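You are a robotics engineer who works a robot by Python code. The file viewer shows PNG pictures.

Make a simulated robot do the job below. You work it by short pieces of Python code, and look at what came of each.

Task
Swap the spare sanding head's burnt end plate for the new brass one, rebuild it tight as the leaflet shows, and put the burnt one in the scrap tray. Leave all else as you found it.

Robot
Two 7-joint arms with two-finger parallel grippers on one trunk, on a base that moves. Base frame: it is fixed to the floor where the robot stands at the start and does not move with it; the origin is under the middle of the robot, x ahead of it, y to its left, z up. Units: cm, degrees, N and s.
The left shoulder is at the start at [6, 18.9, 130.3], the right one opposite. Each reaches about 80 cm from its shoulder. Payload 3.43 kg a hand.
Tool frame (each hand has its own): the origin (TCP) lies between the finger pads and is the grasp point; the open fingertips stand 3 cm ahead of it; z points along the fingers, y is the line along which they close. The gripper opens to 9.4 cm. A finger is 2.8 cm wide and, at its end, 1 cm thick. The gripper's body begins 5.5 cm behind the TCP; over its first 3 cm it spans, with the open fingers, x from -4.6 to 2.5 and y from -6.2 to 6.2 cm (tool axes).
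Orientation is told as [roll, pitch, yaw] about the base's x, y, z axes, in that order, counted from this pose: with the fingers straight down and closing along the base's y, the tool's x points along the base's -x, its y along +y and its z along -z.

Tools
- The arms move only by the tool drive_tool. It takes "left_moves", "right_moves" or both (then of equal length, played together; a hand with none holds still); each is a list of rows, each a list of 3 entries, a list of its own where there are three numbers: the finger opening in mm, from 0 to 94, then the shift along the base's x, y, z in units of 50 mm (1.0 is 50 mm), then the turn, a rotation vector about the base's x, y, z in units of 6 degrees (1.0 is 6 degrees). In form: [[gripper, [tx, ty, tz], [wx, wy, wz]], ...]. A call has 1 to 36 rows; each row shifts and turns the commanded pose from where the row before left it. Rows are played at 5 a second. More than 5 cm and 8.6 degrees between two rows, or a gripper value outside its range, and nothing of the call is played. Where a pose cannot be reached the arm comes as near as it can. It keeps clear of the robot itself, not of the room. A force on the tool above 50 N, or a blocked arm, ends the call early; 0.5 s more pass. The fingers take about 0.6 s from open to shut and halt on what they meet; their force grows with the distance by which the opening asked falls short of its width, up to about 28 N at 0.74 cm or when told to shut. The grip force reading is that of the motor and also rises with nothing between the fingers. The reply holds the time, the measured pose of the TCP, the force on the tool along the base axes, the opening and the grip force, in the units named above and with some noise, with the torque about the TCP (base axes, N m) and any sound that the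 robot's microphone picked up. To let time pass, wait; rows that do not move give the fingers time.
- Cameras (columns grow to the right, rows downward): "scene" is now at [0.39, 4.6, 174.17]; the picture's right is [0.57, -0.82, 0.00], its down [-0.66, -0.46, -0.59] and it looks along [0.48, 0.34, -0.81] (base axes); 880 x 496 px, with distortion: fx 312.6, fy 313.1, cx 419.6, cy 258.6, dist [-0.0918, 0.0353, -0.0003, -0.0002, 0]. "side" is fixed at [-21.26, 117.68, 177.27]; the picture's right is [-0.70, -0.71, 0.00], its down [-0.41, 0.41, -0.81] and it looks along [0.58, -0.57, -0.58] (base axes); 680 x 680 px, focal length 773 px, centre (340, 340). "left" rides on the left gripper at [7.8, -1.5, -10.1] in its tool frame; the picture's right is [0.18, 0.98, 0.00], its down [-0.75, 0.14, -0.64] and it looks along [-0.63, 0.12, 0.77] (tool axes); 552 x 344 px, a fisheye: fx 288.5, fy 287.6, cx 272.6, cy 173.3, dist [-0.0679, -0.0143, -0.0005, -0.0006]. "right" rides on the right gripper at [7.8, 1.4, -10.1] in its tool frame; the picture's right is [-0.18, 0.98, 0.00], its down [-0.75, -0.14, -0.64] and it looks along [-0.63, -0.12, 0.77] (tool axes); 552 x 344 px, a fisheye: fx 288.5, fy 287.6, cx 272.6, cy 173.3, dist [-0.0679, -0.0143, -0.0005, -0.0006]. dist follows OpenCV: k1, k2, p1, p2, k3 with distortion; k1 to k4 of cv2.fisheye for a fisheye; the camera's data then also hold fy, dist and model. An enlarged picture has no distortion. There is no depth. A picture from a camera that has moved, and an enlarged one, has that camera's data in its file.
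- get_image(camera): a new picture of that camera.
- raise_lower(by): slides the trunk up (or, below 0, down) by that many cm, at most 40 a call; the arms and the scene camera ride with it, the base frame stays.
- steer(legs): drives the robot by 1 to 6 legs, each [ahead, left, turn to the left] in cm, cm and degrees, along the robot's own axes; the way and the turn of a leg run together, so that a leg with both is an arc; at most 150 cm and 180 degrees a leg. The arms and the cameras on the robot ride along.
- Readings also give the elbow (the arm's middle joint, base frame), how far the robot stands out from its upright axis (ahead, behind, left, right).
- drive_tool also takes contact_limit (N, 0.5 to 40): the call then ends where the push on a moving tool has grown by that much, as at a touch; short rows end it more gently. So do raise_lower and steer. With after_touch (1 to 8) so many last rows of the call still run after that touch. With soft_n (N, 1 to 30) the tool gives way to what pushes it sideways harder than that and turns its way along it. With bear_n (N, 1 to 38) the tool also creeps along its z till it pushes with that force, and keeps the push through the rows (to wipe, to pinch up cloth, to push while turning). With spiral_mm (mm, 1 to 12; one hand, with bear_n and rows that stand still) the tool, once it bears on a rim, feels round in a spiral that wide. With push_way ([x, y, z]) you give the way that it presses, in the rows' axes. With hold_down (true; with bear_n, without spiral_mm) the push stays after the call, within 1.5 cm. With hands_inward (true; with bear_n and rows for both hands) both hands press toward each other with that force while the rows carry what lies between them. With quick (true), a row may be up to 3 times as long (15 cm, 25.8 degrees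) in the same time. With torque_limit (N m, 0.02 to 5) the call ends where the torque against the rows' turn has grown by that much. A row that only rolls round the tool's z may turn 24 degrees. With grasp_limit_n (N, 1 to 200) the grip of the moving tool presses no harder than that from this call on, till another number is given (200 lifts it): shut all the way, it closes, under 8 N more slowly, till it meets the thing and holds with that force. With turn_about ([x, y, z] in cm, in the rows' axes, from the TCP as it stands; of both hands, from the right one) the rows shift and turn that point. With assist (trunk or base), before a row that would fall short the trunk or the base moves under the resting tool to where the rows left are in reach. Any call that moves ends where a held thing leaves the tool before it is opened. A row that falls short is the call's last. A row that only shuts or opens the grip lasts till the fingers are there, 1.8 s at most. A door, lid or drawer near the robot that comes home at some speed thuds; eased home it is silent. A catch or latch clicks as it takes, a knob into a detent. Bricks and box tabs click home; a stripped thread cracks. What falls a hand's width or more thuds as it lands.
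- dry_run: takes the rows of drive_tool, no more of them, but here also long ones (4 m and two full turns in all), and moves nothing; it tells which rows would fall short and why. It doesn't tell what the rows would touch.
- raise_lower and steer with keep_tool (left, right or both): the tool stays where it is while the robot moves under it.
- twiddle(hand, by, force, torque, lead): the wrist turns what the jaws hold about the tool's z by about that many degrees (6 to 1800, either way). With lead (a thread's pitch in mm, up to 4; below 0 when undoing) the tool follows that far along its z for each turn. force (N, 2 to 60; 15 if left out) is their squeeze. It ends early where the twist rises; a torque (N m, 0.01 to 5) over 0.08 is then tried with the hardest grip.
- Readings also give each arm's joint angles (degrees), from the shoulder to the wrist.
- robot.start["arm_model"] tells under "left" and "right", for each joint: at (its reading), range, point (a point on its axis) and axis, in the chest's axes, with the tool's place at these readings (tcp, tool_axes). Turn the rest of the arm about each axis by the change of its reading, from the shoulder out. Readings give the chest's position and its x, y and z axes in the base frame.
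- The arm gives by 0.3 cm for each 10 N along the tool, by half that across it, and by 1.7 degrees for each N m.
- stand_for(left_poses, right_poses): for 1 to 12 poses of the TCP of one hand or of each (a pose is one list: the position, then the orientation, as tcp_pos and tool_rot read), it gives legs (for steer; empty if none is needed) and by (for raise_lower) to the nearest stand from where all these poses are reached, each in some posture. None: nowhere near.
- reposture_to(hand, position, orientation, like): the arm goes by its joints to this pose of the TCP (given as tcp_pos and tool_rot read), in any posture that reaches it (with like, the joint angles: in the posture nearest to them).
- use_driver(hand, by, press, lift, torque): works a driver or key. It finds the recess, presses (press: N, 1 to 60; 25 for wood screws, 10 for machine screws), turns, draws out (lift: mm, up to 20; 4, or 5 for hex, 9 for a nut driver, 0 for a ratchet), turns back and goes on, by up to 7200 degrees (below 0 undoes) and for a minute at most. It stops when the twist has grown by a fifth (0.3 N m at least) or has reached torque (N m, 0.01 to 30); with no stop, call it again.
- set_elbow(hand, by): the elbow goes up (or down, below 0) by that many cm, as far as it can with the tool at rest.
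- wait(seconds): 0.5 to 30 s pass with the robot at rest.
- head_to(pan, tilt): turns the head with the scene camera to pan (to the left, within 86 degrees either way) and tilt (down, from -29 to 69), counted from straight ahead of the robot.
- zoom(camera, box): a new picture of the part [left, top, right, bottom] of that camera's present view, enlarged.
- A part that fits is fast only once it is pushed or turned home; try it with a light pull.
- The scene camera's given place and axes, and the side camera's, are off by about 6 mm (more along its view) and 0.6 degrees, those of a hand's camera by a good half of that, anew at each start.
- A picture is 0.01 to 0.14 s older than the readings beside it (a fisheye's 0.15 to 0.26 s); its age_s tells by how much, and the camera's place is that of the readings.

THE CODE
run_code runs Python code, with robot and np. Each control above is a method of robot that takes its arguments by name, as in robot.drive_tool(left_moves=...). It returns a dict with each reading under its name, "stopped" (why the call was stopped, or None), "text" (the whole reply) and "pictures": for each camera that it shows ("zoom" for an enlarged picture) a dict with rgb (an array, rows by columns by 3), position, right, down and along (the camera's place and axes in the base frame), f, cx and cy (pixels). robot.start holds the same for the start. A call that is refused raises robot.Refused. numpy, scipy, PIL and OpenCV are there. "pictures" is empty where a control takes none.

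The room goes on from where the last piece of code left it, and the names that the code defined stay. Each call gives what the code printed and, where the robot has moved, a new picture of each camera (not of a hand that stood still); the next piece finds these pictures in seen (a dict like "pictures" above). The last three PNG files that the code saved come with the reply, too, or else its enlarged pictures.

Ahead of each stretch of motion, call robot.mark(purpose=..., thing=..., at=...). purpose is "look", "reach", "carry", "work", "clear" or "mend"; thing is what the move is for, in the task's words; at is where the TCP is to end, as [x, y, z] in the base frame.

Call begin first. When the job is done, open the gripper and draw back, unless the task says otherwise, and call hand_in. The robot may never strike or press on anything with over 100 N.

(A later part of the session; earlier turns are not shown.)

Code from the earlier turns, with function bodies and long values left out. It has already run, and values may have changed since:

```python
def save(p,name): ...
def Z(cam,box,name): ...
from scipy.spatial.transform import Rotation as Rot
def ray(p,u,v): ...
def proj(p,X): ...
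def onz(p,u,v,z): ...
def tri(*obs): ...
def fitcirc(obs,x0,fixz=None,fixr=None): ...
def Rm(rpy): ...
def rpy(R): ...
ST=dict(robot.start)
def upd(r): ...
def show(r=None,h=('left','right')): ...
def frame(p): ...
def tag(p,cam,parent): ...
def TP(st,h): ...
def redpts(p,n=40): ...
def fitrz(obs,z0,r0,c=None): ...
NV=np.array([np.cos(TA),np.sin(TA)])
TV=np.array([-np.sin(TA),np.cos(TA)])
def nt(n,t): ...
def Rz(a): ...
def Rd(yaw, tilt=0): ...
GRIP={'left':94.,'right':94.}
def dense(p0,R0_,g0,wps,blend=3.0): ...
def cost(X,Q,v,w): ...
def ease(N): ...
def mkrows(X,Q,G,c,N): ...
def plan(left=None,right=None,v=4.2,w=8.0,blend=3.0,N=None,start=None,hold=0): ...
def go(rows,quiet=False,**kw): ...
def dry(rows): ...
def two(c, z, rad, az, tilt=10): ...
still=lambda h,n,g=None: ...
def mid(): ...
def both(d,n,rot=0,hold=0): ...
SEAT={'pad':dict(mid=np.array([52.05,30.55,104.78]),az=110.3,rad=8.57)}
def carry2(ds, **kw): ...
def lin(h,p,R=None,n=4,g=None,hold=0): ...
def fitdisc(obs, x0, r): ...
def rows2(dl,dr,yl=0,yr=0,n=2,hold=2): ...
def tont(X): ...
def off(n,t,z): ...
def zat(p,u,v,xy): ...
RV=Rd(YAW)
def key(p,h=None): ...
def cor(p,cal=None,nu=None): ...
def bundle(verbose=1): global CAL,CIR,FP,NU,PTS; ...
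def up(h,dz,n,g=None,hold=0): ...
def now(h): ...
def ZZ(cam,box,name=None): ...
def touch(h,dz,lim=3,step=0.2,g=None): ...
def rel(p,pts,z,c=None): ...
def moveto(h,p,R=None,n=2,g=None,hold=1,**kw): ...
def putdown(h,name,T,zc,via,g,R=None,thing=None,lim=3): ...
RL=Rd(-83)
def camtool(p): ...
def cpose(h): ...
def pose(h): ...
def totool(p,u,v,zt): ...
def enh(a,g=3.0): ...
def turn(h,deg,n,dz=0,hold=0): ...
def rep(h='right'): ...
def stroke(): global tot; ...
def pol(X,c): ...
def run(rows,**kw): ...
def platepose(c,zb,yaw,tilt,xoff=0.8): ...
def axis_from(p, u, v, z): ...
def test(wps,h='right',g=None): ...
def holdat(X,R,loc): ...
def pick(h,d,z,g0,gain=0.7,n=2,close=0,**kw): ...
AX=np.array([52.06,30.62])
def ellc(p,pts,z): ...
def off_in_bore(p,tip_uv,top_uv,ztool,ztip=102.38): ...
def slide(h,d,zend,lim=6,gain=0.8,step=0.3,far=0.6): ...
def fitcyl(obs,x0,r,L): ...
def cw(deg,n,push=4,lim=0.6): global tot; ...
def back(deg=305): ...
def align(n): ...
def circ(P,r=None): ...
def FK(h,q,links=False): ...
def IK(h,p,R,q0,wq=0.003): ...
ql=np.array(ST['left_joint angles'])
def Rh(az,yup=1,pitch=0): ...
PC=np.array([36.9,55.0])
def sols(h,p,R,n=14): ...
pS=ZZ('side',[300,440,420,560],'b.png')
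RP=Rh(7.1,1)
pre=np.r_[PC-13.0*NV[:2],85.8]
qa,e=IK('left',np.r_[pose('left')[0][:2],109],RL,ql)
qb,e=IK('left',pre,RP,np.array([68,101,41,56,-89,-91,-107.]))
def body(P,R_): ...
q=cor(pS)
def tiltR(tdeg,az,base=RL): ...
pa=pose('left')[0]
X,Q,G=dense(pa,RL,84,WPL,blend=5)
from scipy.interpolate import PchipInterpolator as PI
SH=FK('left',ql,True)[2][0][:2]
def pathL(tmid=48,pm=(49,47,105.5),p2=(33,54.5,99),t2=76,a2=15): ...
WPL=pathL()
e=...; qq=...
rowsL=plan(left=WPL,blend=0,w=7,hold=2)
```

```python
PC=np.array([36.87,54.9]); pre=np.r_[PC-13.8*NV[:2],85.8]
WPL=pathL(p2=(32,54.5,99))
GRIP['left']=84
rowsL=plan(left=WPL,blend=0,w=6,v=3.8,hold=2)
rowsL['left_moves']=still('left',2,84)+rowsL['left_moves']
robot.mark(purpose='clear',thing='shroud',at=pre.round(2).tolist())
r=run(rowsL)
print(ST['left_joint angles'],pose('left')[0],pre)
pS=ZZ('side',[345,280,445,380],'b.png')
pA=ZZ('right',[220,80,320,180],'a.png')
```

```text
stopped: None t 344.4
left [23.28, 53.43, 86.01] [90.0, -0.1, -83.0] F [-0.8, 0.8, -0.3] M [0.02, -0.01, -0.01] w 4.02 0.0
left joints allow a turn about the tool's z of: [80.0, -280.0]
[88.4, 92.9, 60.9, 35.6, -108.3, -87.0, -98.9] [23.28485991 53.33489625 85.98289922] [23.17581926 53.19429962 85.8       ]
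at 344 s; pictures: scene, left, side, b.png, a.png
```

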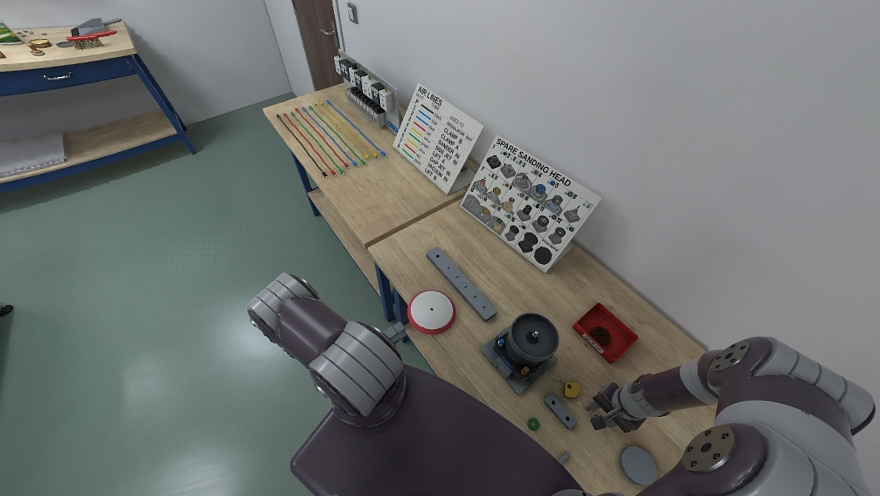

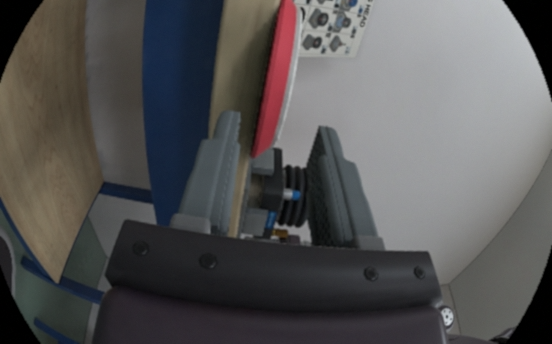

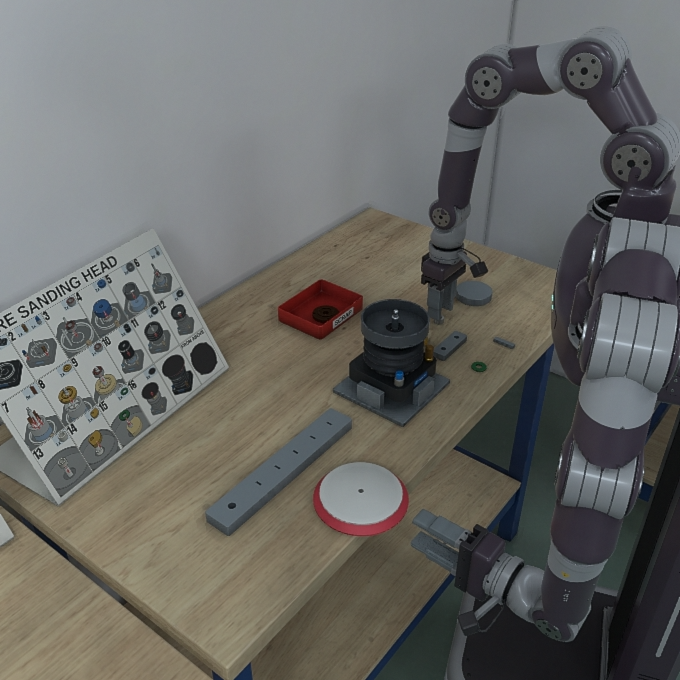

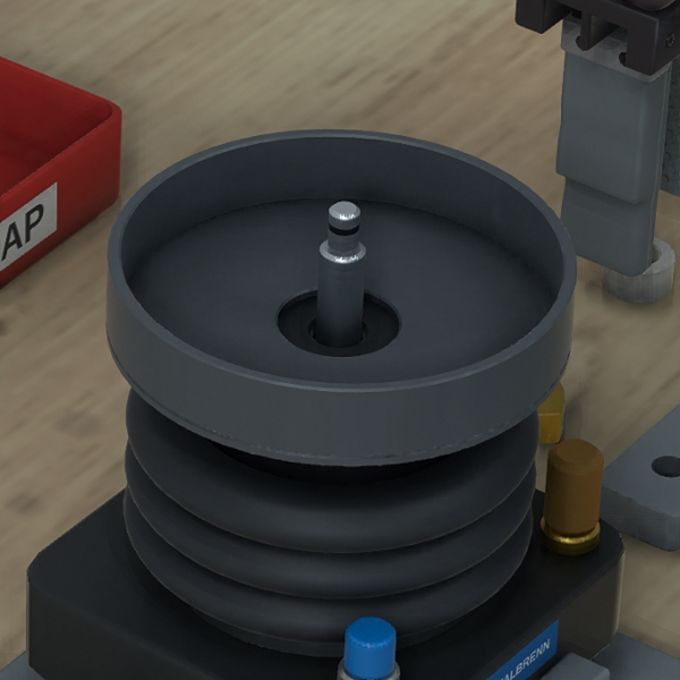

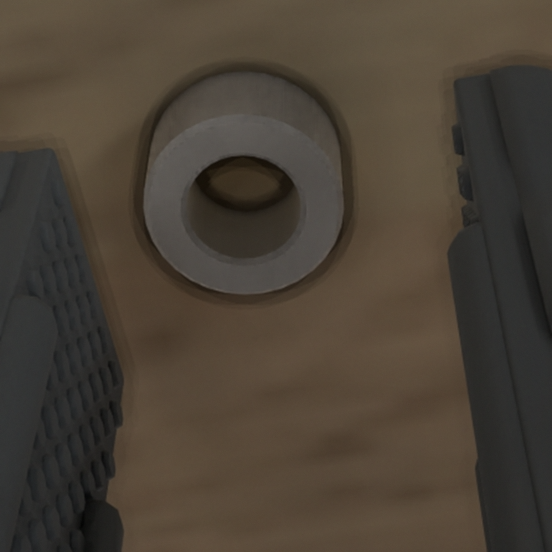

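```python
print(fitcirc([(cor(pA),[(144,203),(343,205),(243,114),(243,294)])],[59.9,7.4,86.2,1.1],fixr=1.1), camtool(pA)[0])
d=axis_from(pA,243.5,201,86.25); print(d)
robot.mark(purpose='reach',thing='spacer',at=[59.9,7.4,88.35])
pick('right',d,88.35,34,gain=0.8,n=3)
pA=ZZ('right',[220,80,320,180],'a.png')
```

```text
(array([59.99,  7.34, 85.97,  1.1 ]), 0.004) [59.49204315  7.72063477 90.60325616]
[ 0.26886055 -0.35668992]
stopped: None t 346.9
right [59.63, 7.32, 88.64] [0.2, 0.0, 6.9] F [0.3, -0.6, 0.0] M [-0.01, 0.05, -0.02] w 2.05 28.2
right joints allow a turn about the tool's z of: [330.0, -170.0]
gripped at [59.75  7.3  88.54]
at 347 s; pictures: scene, right, side, a.png
```

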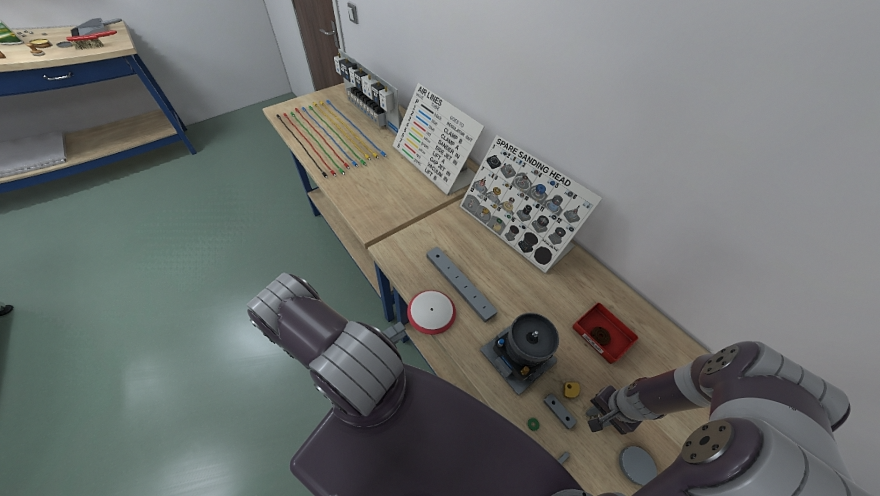

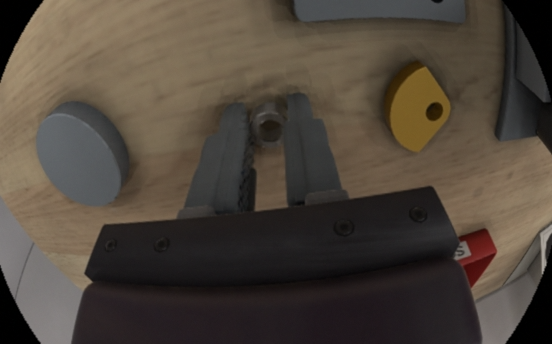

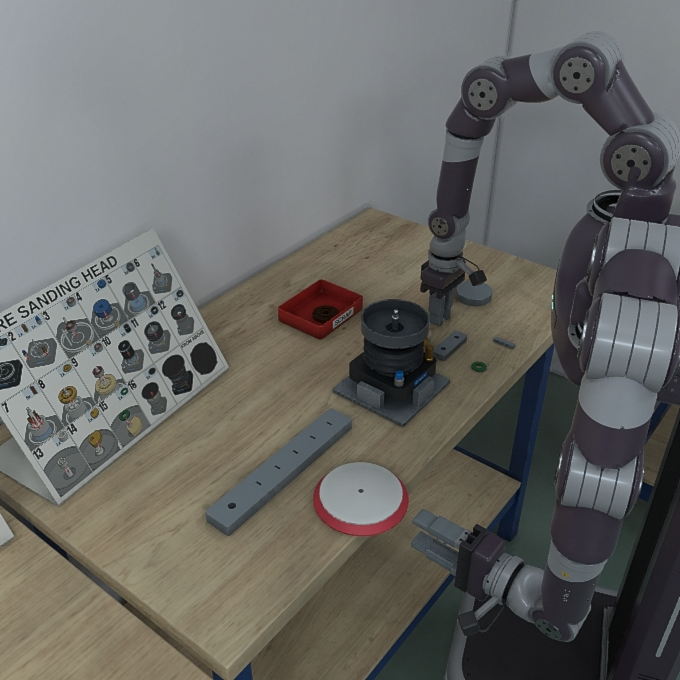

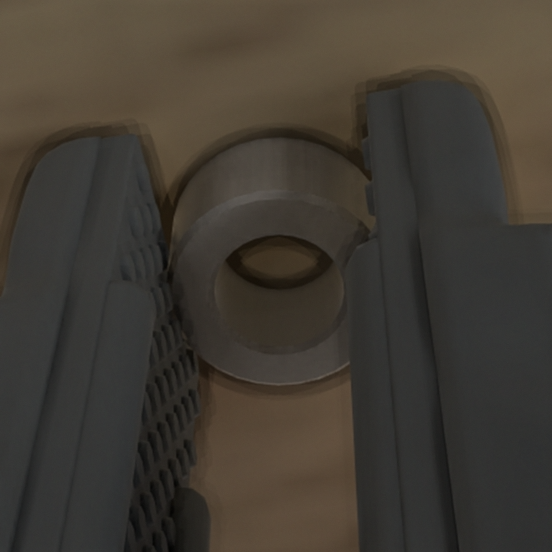

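```python
robot.mark(purpose='carry',thing='spacer',at=[AX[0],AX[1],102.1])
AP=np.array([52.05,30.72])
pa=pose('right')[0]
rows=plan(right=[(pa+[0,0.5,7],RV,0),(np.array([55.2,21,107.3]),RV,0),(np.r_[AP,107.8],RV,0),(np.r_[AP,106.35],RV,0)],blend=3,v=3.6,hold=2)
r=run(rows); print(pose('right')[0])
pA=ZZ('right',[220,80,320,180],'a.png')
pS=ZZ('side',[365,270,435,340],'b.png')
```

```text
stopped: None t 349.9
right [51.84, 30.57, 106.43] [0.2, 0.0, 6.9] F [0.8, -0.5, 0.3] M [0.03, 0.02, -0.01] w 2.05 28.1
right joints allow a turn about the tool's z of: [120.0, -210.0]
[ 51.90383036  30.46067619 106.35298388]
at 350 s; pictures: scene, right, side, a.png, b.png
```

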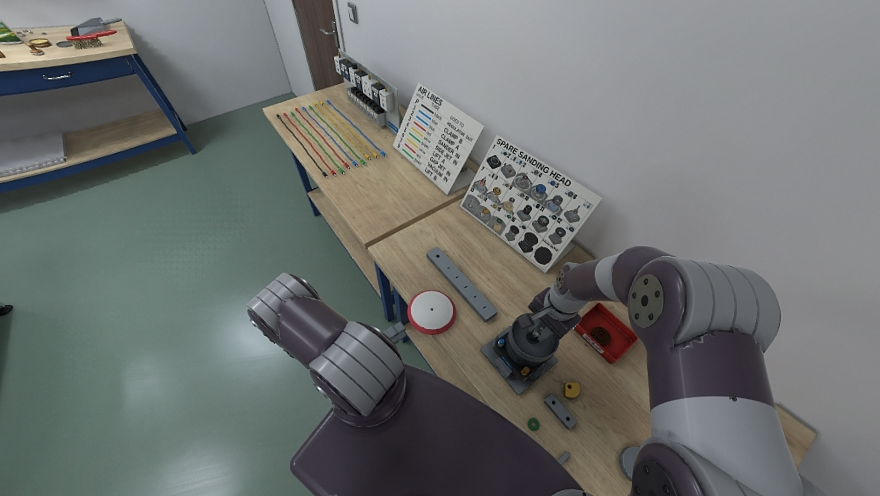

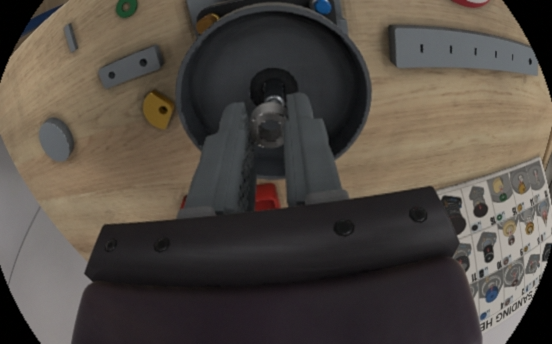

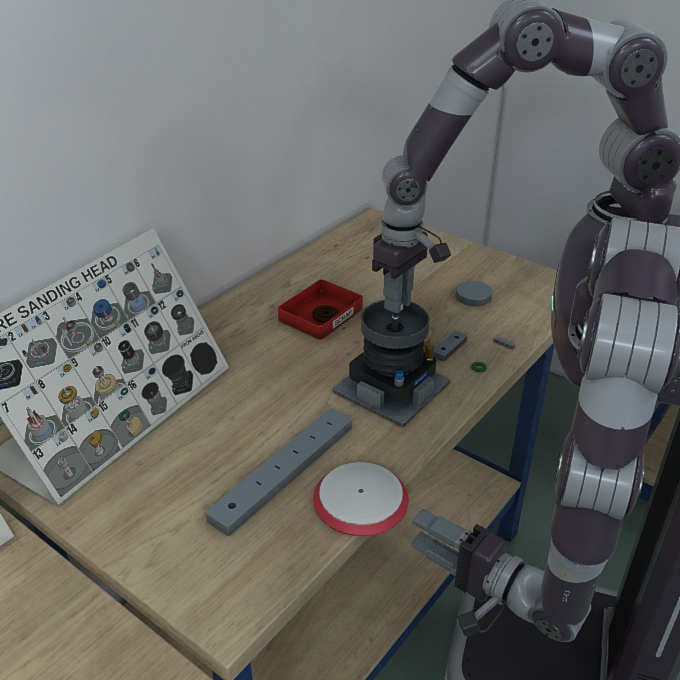

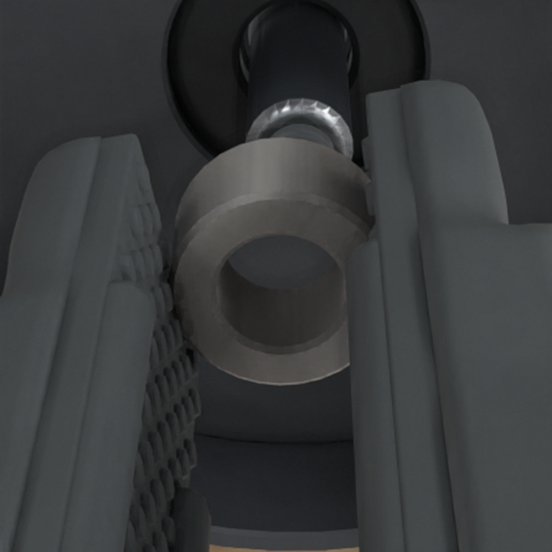

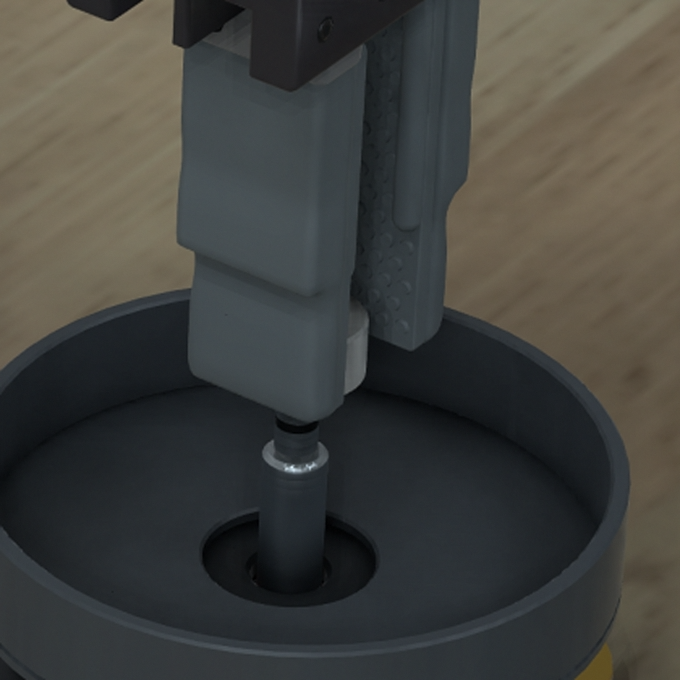

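```python
tc,Rc=camtool(pA); dz=tc[2]-pose('right')[0][2]; q=cor(pA)
sh=fitcirc([(q,[(247,140),(353,145),(300,98),(263,112),(338,113)])],[52,30.7,101.1,.6],fixz=101.1+dz); print('shoulder',sh)
sp=fitcirc([(q,[(172,287),(279,190),(279,385),(200,222),(205,352),(350,366)])],[52,30.7,104,1.1],fixz=tc[2]-2.42); print('spacer',sp)
bo=fitcirc([(q,[(216,292),(280,234),(282,354)])],[52,30.7,104,.65],fixz=tc[2]-2.36); print('bore',bo, tc)
print('shroud hole',fitcirc([(q,[(163,55),(430,45),(200,150),(175,8),(417,0)])],[52,30.7,98.8,1.6],fixz=98.82+dz))
```

```text
shoulder (array([ 52.11,  30.61, 101.02,   0.6 ]), 0.001)
spacer (array([ 52.21,  30.44, 103.86,   1.1 ]), 0.013)
bore (array([ 52.22,  30.45, 103.92,   0.68]), 0.0) [ 51.96766072  30.35135238 106.27596776]
shroud hole (array([52.17, 30.6 , 98.74,  1.66]), 0.006)
at 350 s; pictures: none, as the robot has not moved
```

```python
r=slide('right',np.array([-0.10,0.17]),101.95,lim=5,step=0.2,far=0.45)
pA=ZZ('right',[220,80,320,180],'a.png')
pS=ZZ('side',[365,280,435,350],'b.png')
```

```text
stopped: None t 353.3
right [51.93, 30.77, 101.95] [0.2, -0.1, 6.9] F [-1.5, -1.0, 3.5] M [-0.04, 0.02, -0.03] w 2.05 27.9
right joints allow a turn about the tool's z of: [120.0, -210.0]
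[ 51.94  30.8  101.95]
at 353 s; pictures: scene, right, side, a.png, b.png
```

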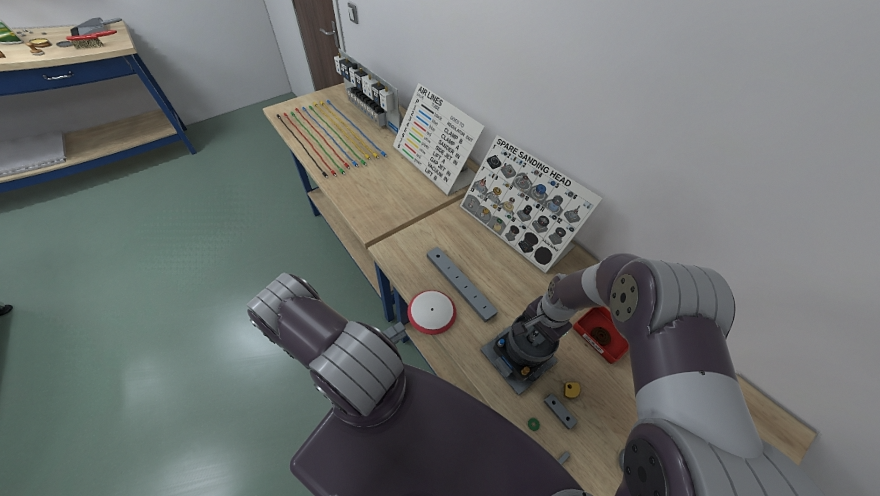

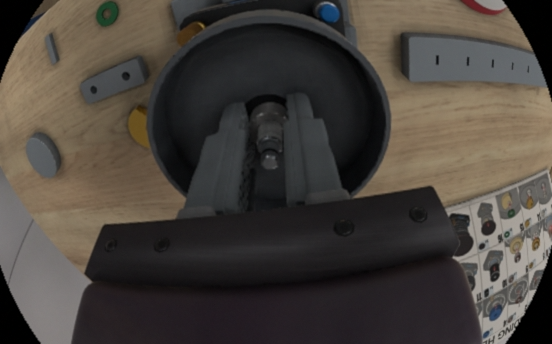

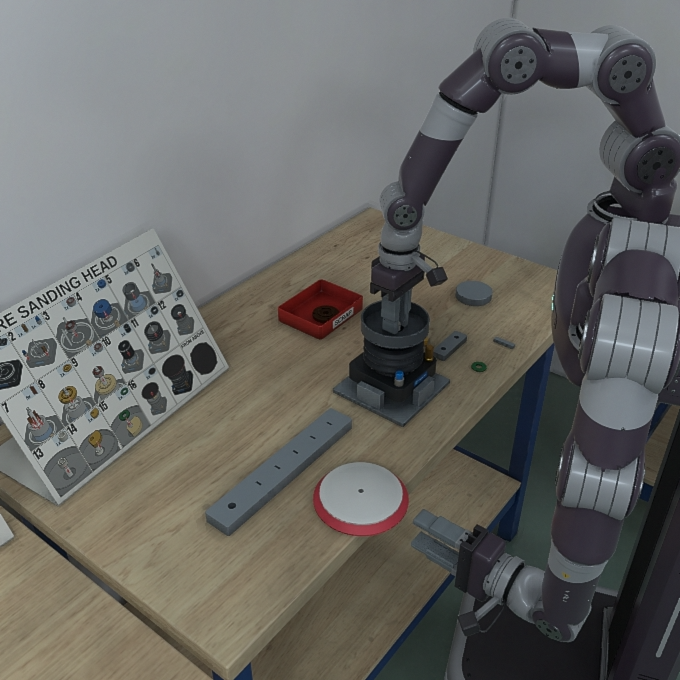

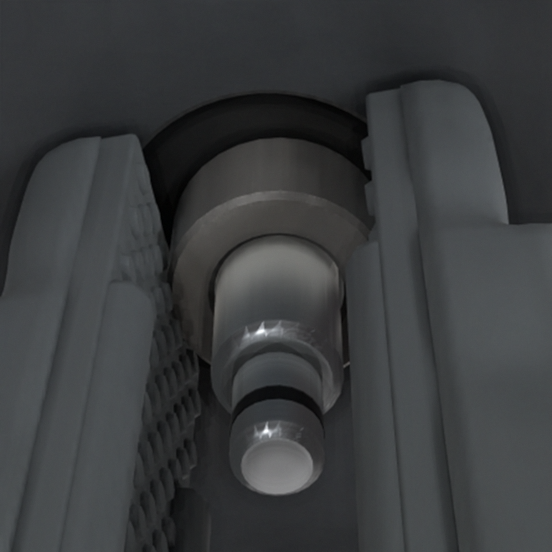

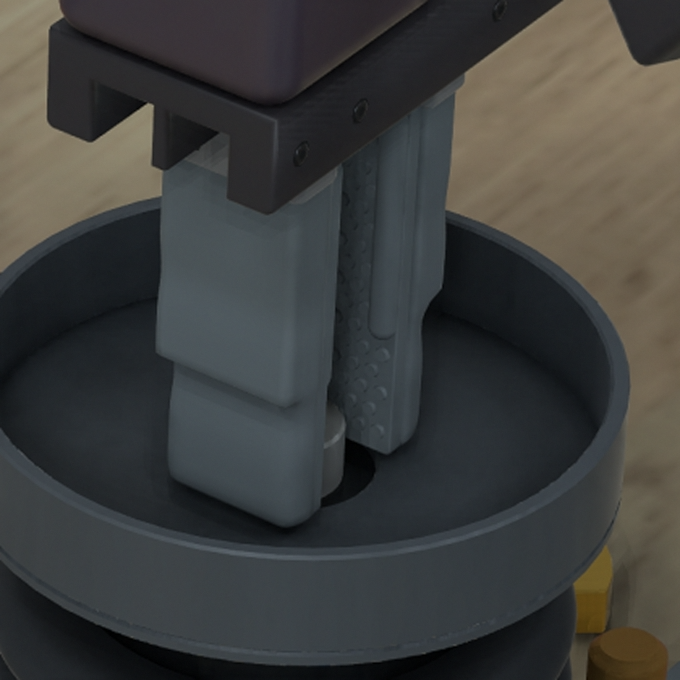

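```python
robot.mark(purpose='reach',thing='counterweight',at=[58.95,15.83,88.1])
pa=pose('right')[0]; GRIP['right']=36
WP=np.array([58.95,15.83])
rows=plan(right=[(np.r_[pa[:2],107.3],RV,40),(np.array([56.5,20.5,107.0]),RV,54),(np.r_[WP,99],RV,54),(np.r_[WP,90.0],RV,54)],blend=2.5,v=3.8,hold=2)
rows['right_moves']=still('right',2,36)+rows['right_moves']
r=run(rows); print(pose('right')[0])
pA=ZZ('right',[200,50,340,190],'a.png')
pS=ZZ('side',[345,280,445,380],'b.png')
save(SEAT['weight']['pic'],'c.png')
```

```text
stopped: None t 356.7
right [58.9, 15.74, 89.81] [-0.2, 0.1, 7.4] F [0.5, 0.1, 0.3] M [-0.05, 0.02, -0.01] w 5.43 0.0
right joints allow a turn about the tool's z of: [150.0, -190.0]
[58.97970745 15.72857184 89.7967187 ]
at 357 s; pictures: scene, right, side, a.png, b.png, c.png
```

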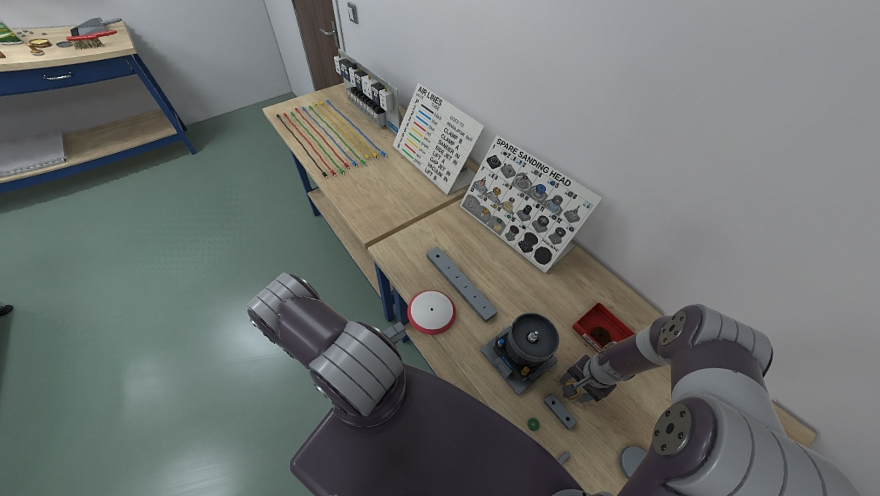

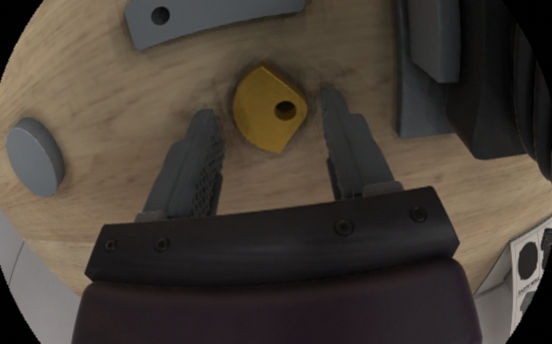

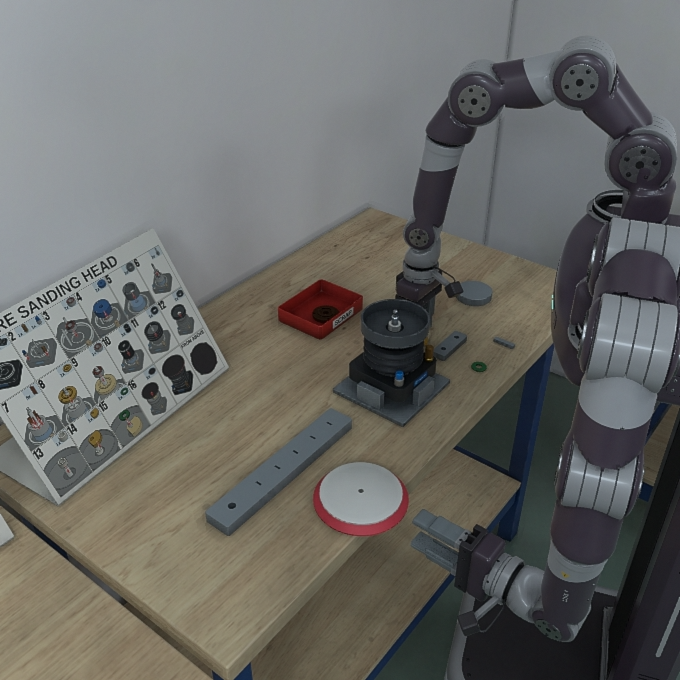

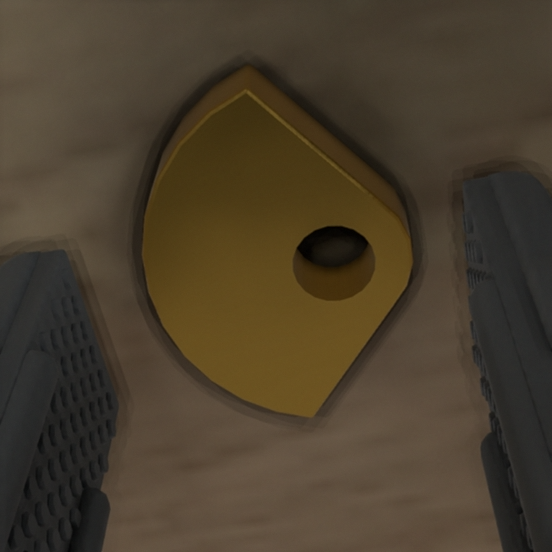

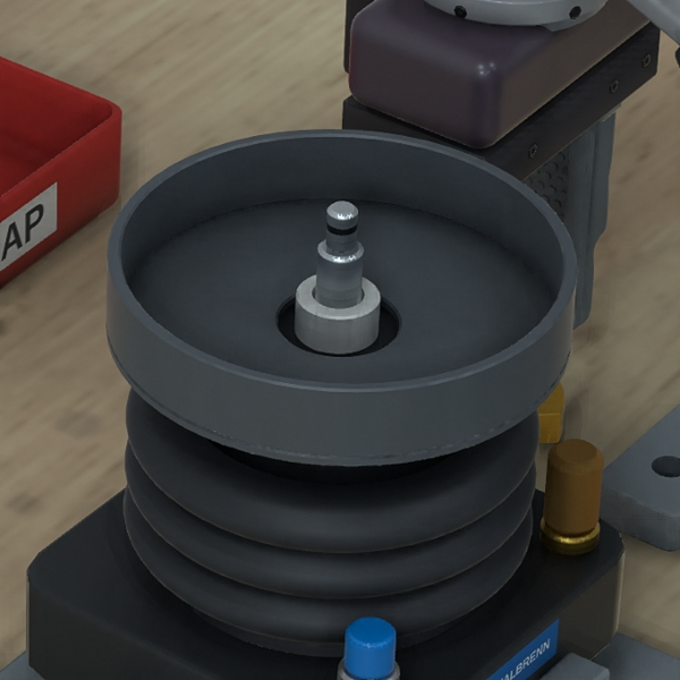

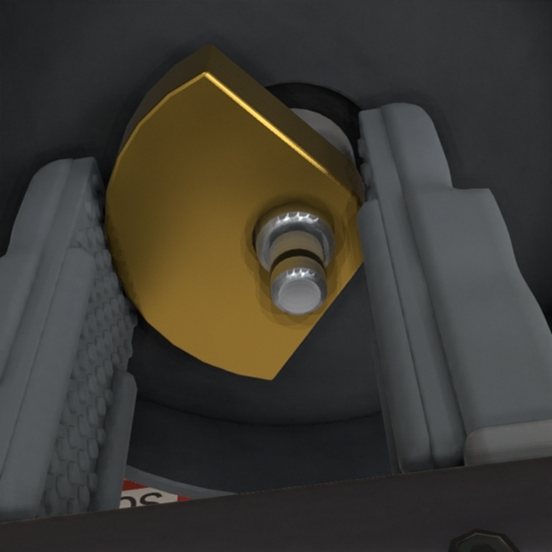

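```python
dh=axis_from(pA,334,262,86.0); d=dh-0.93*TV[:2]; print(dh,d)
pick('right',d,88.15,52,gain=0.8,n=3)
pA=ZZ('right',[220,80,320,180],'a.png')
```

```text
[-0.19420964  0.856618  ] [-0.07926027 -0.0662507 ]
stopped: None t 358.7
right [58.76, 15.77, 88.35] [-0.2, 0.0, 7.4] F [-0.4, 0.3, -0.2] M [0.01, 0.0, -0.01] w 3.99 28.9
right joints allow a turn about the tool's z of: [150.0, -190.0]
gripped at [58.81 15.77 88.26]
at 359 s; pictures: scene, right, side, a.png
```

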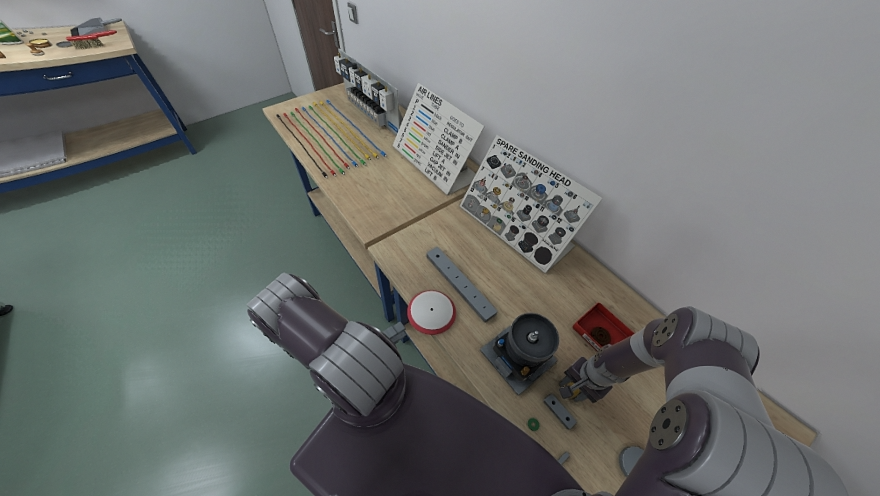

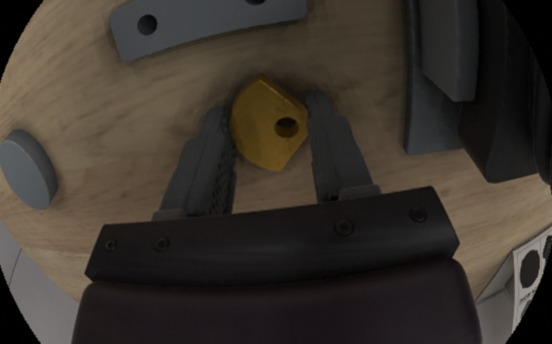

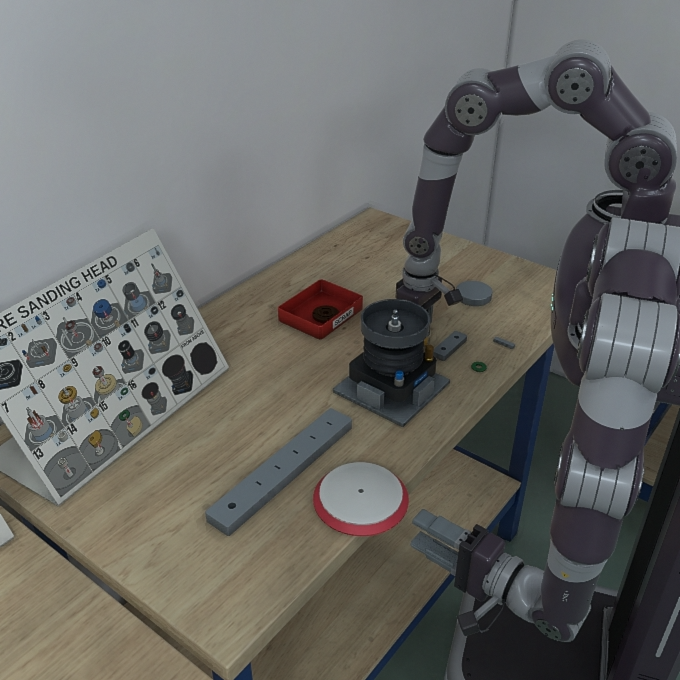

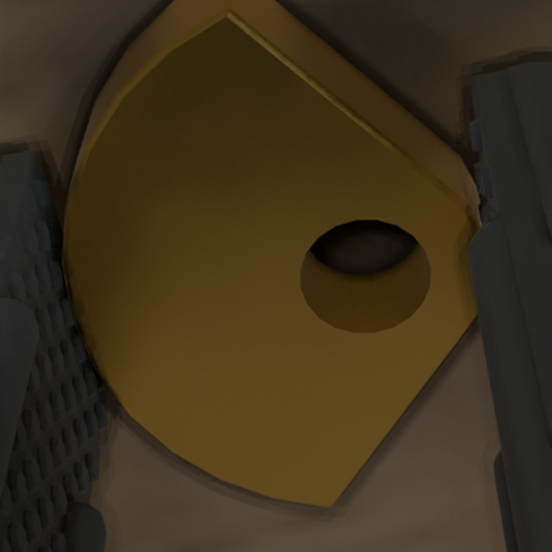

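```python
dW=axis_from(pA,365.5,274,86.0); print(dW)
AP=np.array([52.14,30.72]); T=AP-dW
robot.mark(purpose='carry',thing='counterweight',at=[T[0],T[1],102.95])
pa=pose('right')[0]
rows=plan(right=[(pa+[0,0,12],RV,0),(np.array([57,20.5,107.3]),RV,0),(np.r_[T,107.6],RV,0),(np.r_[T,106.05],RV,0)],blend=3,v=3.4,hold=2)
r=run(rows); print(pose('right')[0],T)
pA=ZZ('right',[200,40,340,180],'a.png')
pS=ZZ('side',[365,270,435,340],'b.png')
```

```text
[-0.01842206  0.85170965]
stopped: None t 361.5
right [51.98, 29.87, 105.99] [0.0, 0.1, 6.9] F [0.3, 0.3, -1.2] M [-0.02, 0.03, -0.03] w 3.99 28.4
right joints allow a turn about the tool's z of: [120.0, -210.0]
[ 52.01774685  29.87029036 105.94959482] [52.15842206 29.86829035]
at 362 s; pictures: scene, right, side, a.png, b.png
```

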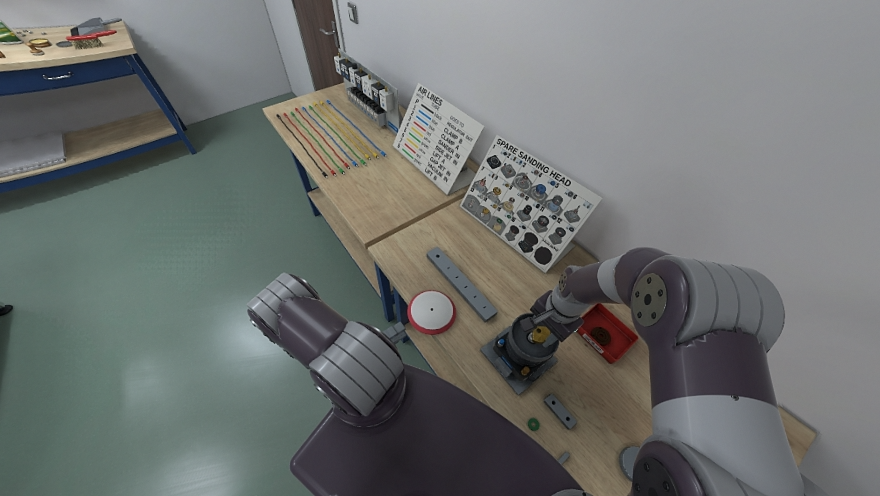

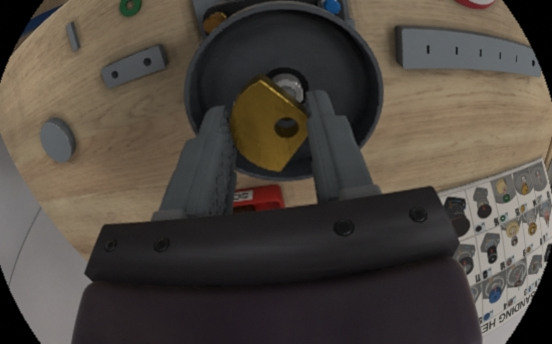

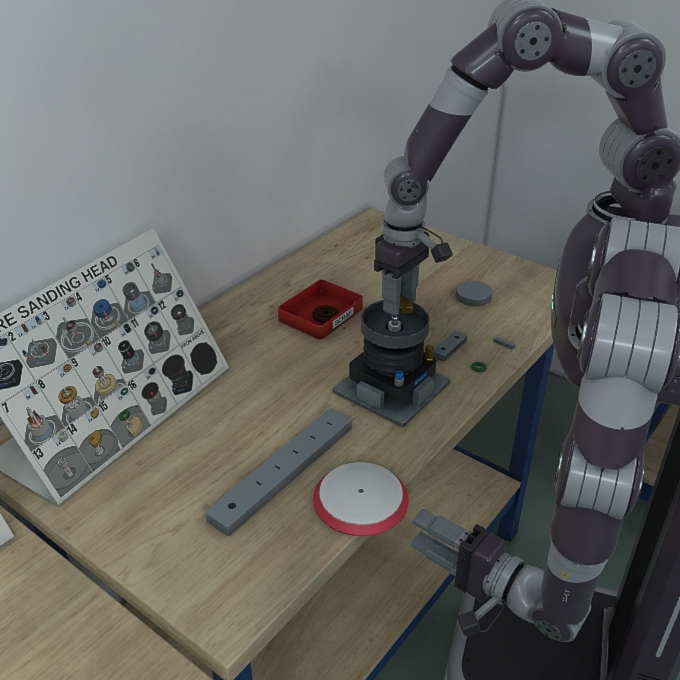

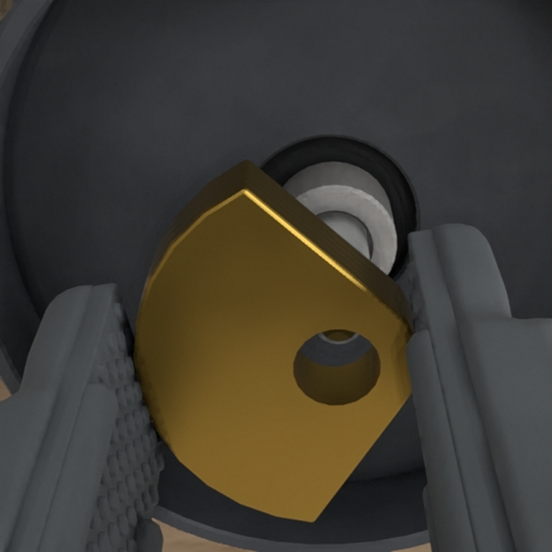

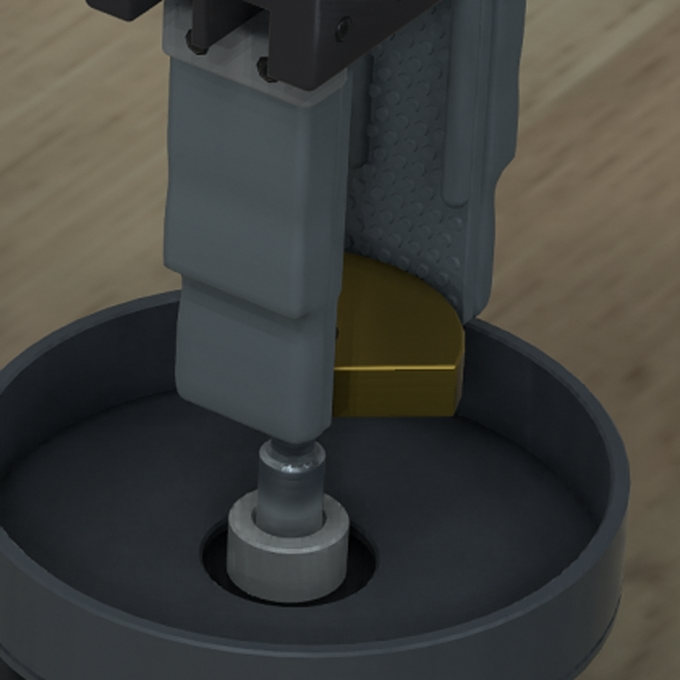

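```python
tc,Rc=camtool(pA); dz=tc[2]-pose('right')[0][2]; q=cor(pA)
ho=fitcirc([(q,[(293,368),(381,367),(337,328),(337,406)])],[52,30.7,104,.65],fixz=tc[2]-2.26); print('hole',ho)
e=onz(q,338,344,102.28+dz); u=e[:2]-q['position'][:2]; u/=np.linalg.norm(u); pin=e[:2]-0.4*u; print('pin',pin)
sp=fitcirc([(q,[(397,240),(338,184),(300,195),(380,200),(388,272)])],[52,30.7,99.6,1.1],fixz=99.6+dz); print('spacer',sp)
d=pin-ho[0][:2]; print(d)
assert np.linalg.norm(d)<0.3
r=slide('right',d,102.8,lim=5,step=0.2,far=0.4)
pA=ZZ('right',[220,80,320,180],'a.png')
pS=ZZ('side',[365,280,435,350],'b.png')
```

```text
hole (array([ 52.08,  30.73, 103.65,   0.64]), 0.006)
pin [52.09029088 30.77702348]
spacer (array([52.06, 30.86, 99.56,  1.08]), 0.004)
[0.01029088 0.04702348]
stopped: stopped in row 9 (right hand): the force on the tool changed by as much as was asked; the commanded pose now lies on the row's line, as far along as the tool got t 363.8
right [52.1, 29.99, 104.39] [0.0, 0.1, 6.9] F [-0.7, -0.1, -0.5] M [-0.02, 0.02, -0.01] w 3.99 28.2
right joints allow a turn about the tool's z of: [120.0, -210.0]
stopped in row 9 (right hand): the force on the tool changed by as much as was asked; the commanded pose now lies on the row's line, as far along as the tool got
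[ 52.22  29.95 104.34]
at 364 s; pictures: scene, right, side, a.png, b.png
```

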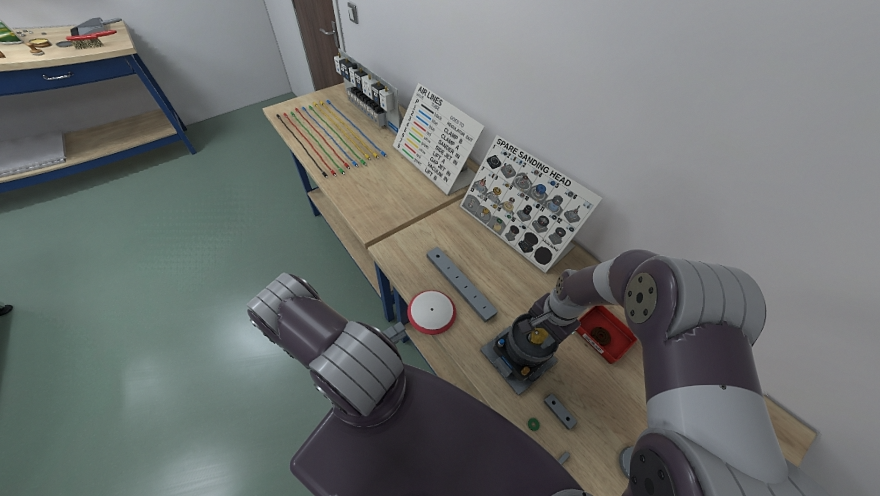

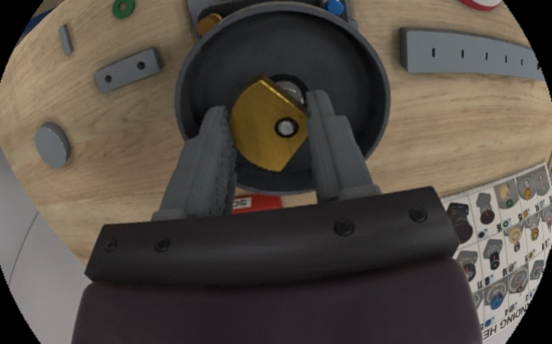

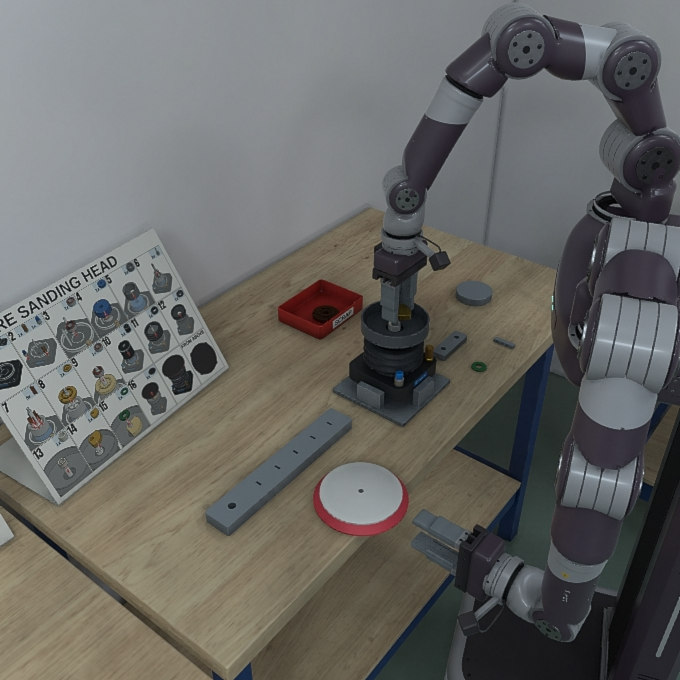

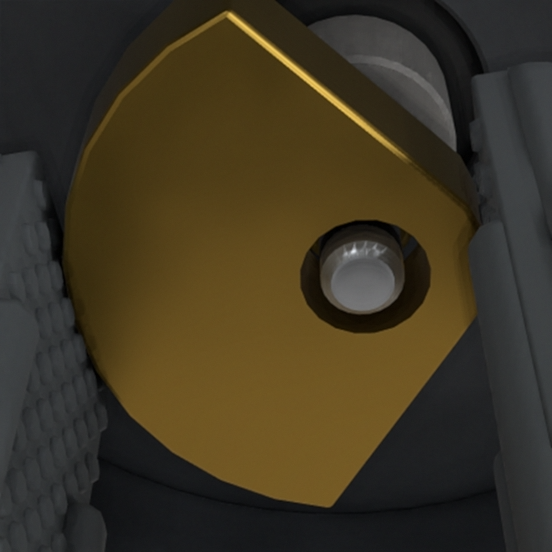

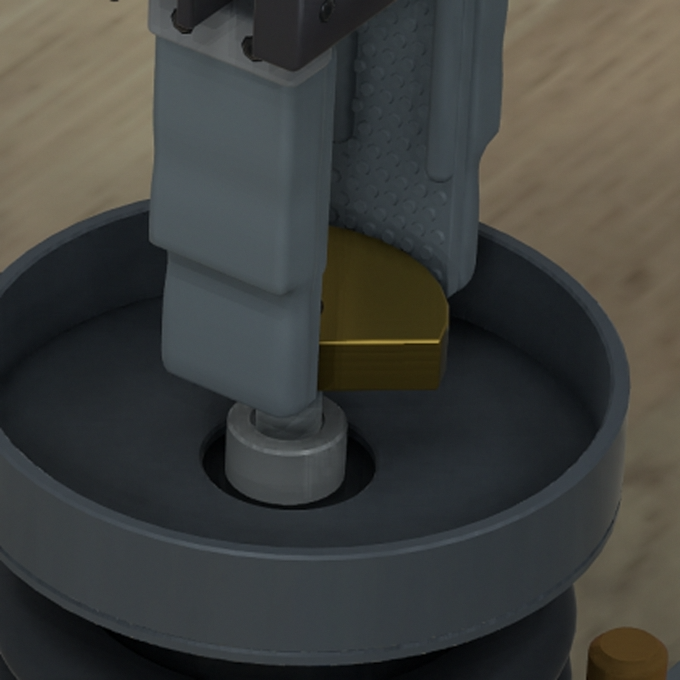

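```python
d=off_in_bore(pA,(363,286),(365.5,274.5),2.26); print(d)
r=go({'right_moves':[[0,[d[0]/5,d[1]/5,0],[0,0,0]]]+up('right',-0.45,3)+up('right',-1.15,5)+still('right',1)},contact_limit=7); print(pose('right')[0])
pA=ZZ('right',[220,80,320,180],'a.png')
pS=ZZ('side',[365,280,435,350],'b.png')
```

```text
[-0.05787068 -0.03356972]
stopped: stopped in row 10 (right hand): the force on the tool changed by as much as was asked; the commanded pose now lies on the row's line, as far along as the tool got t 366.4
right [52.05, 29.89, 103.12] [0.0, 0.1, 6.9] F [-0.1, -0.7, -1.1] M [0.0, 0.0, -0.01] w 3.99 28.0
right joints allow a turn about the tool's z of: [120.0, -210.0]
stopped in row 10 (right hand): the force on the tool changed by as much as was asked; the commanded pose now lies on the row's line, as far along as the tool got
[ 52.11692514  29.81316083 103.08860732]
at 366 s; pictures: scene, right, side, a.png, b.png
```

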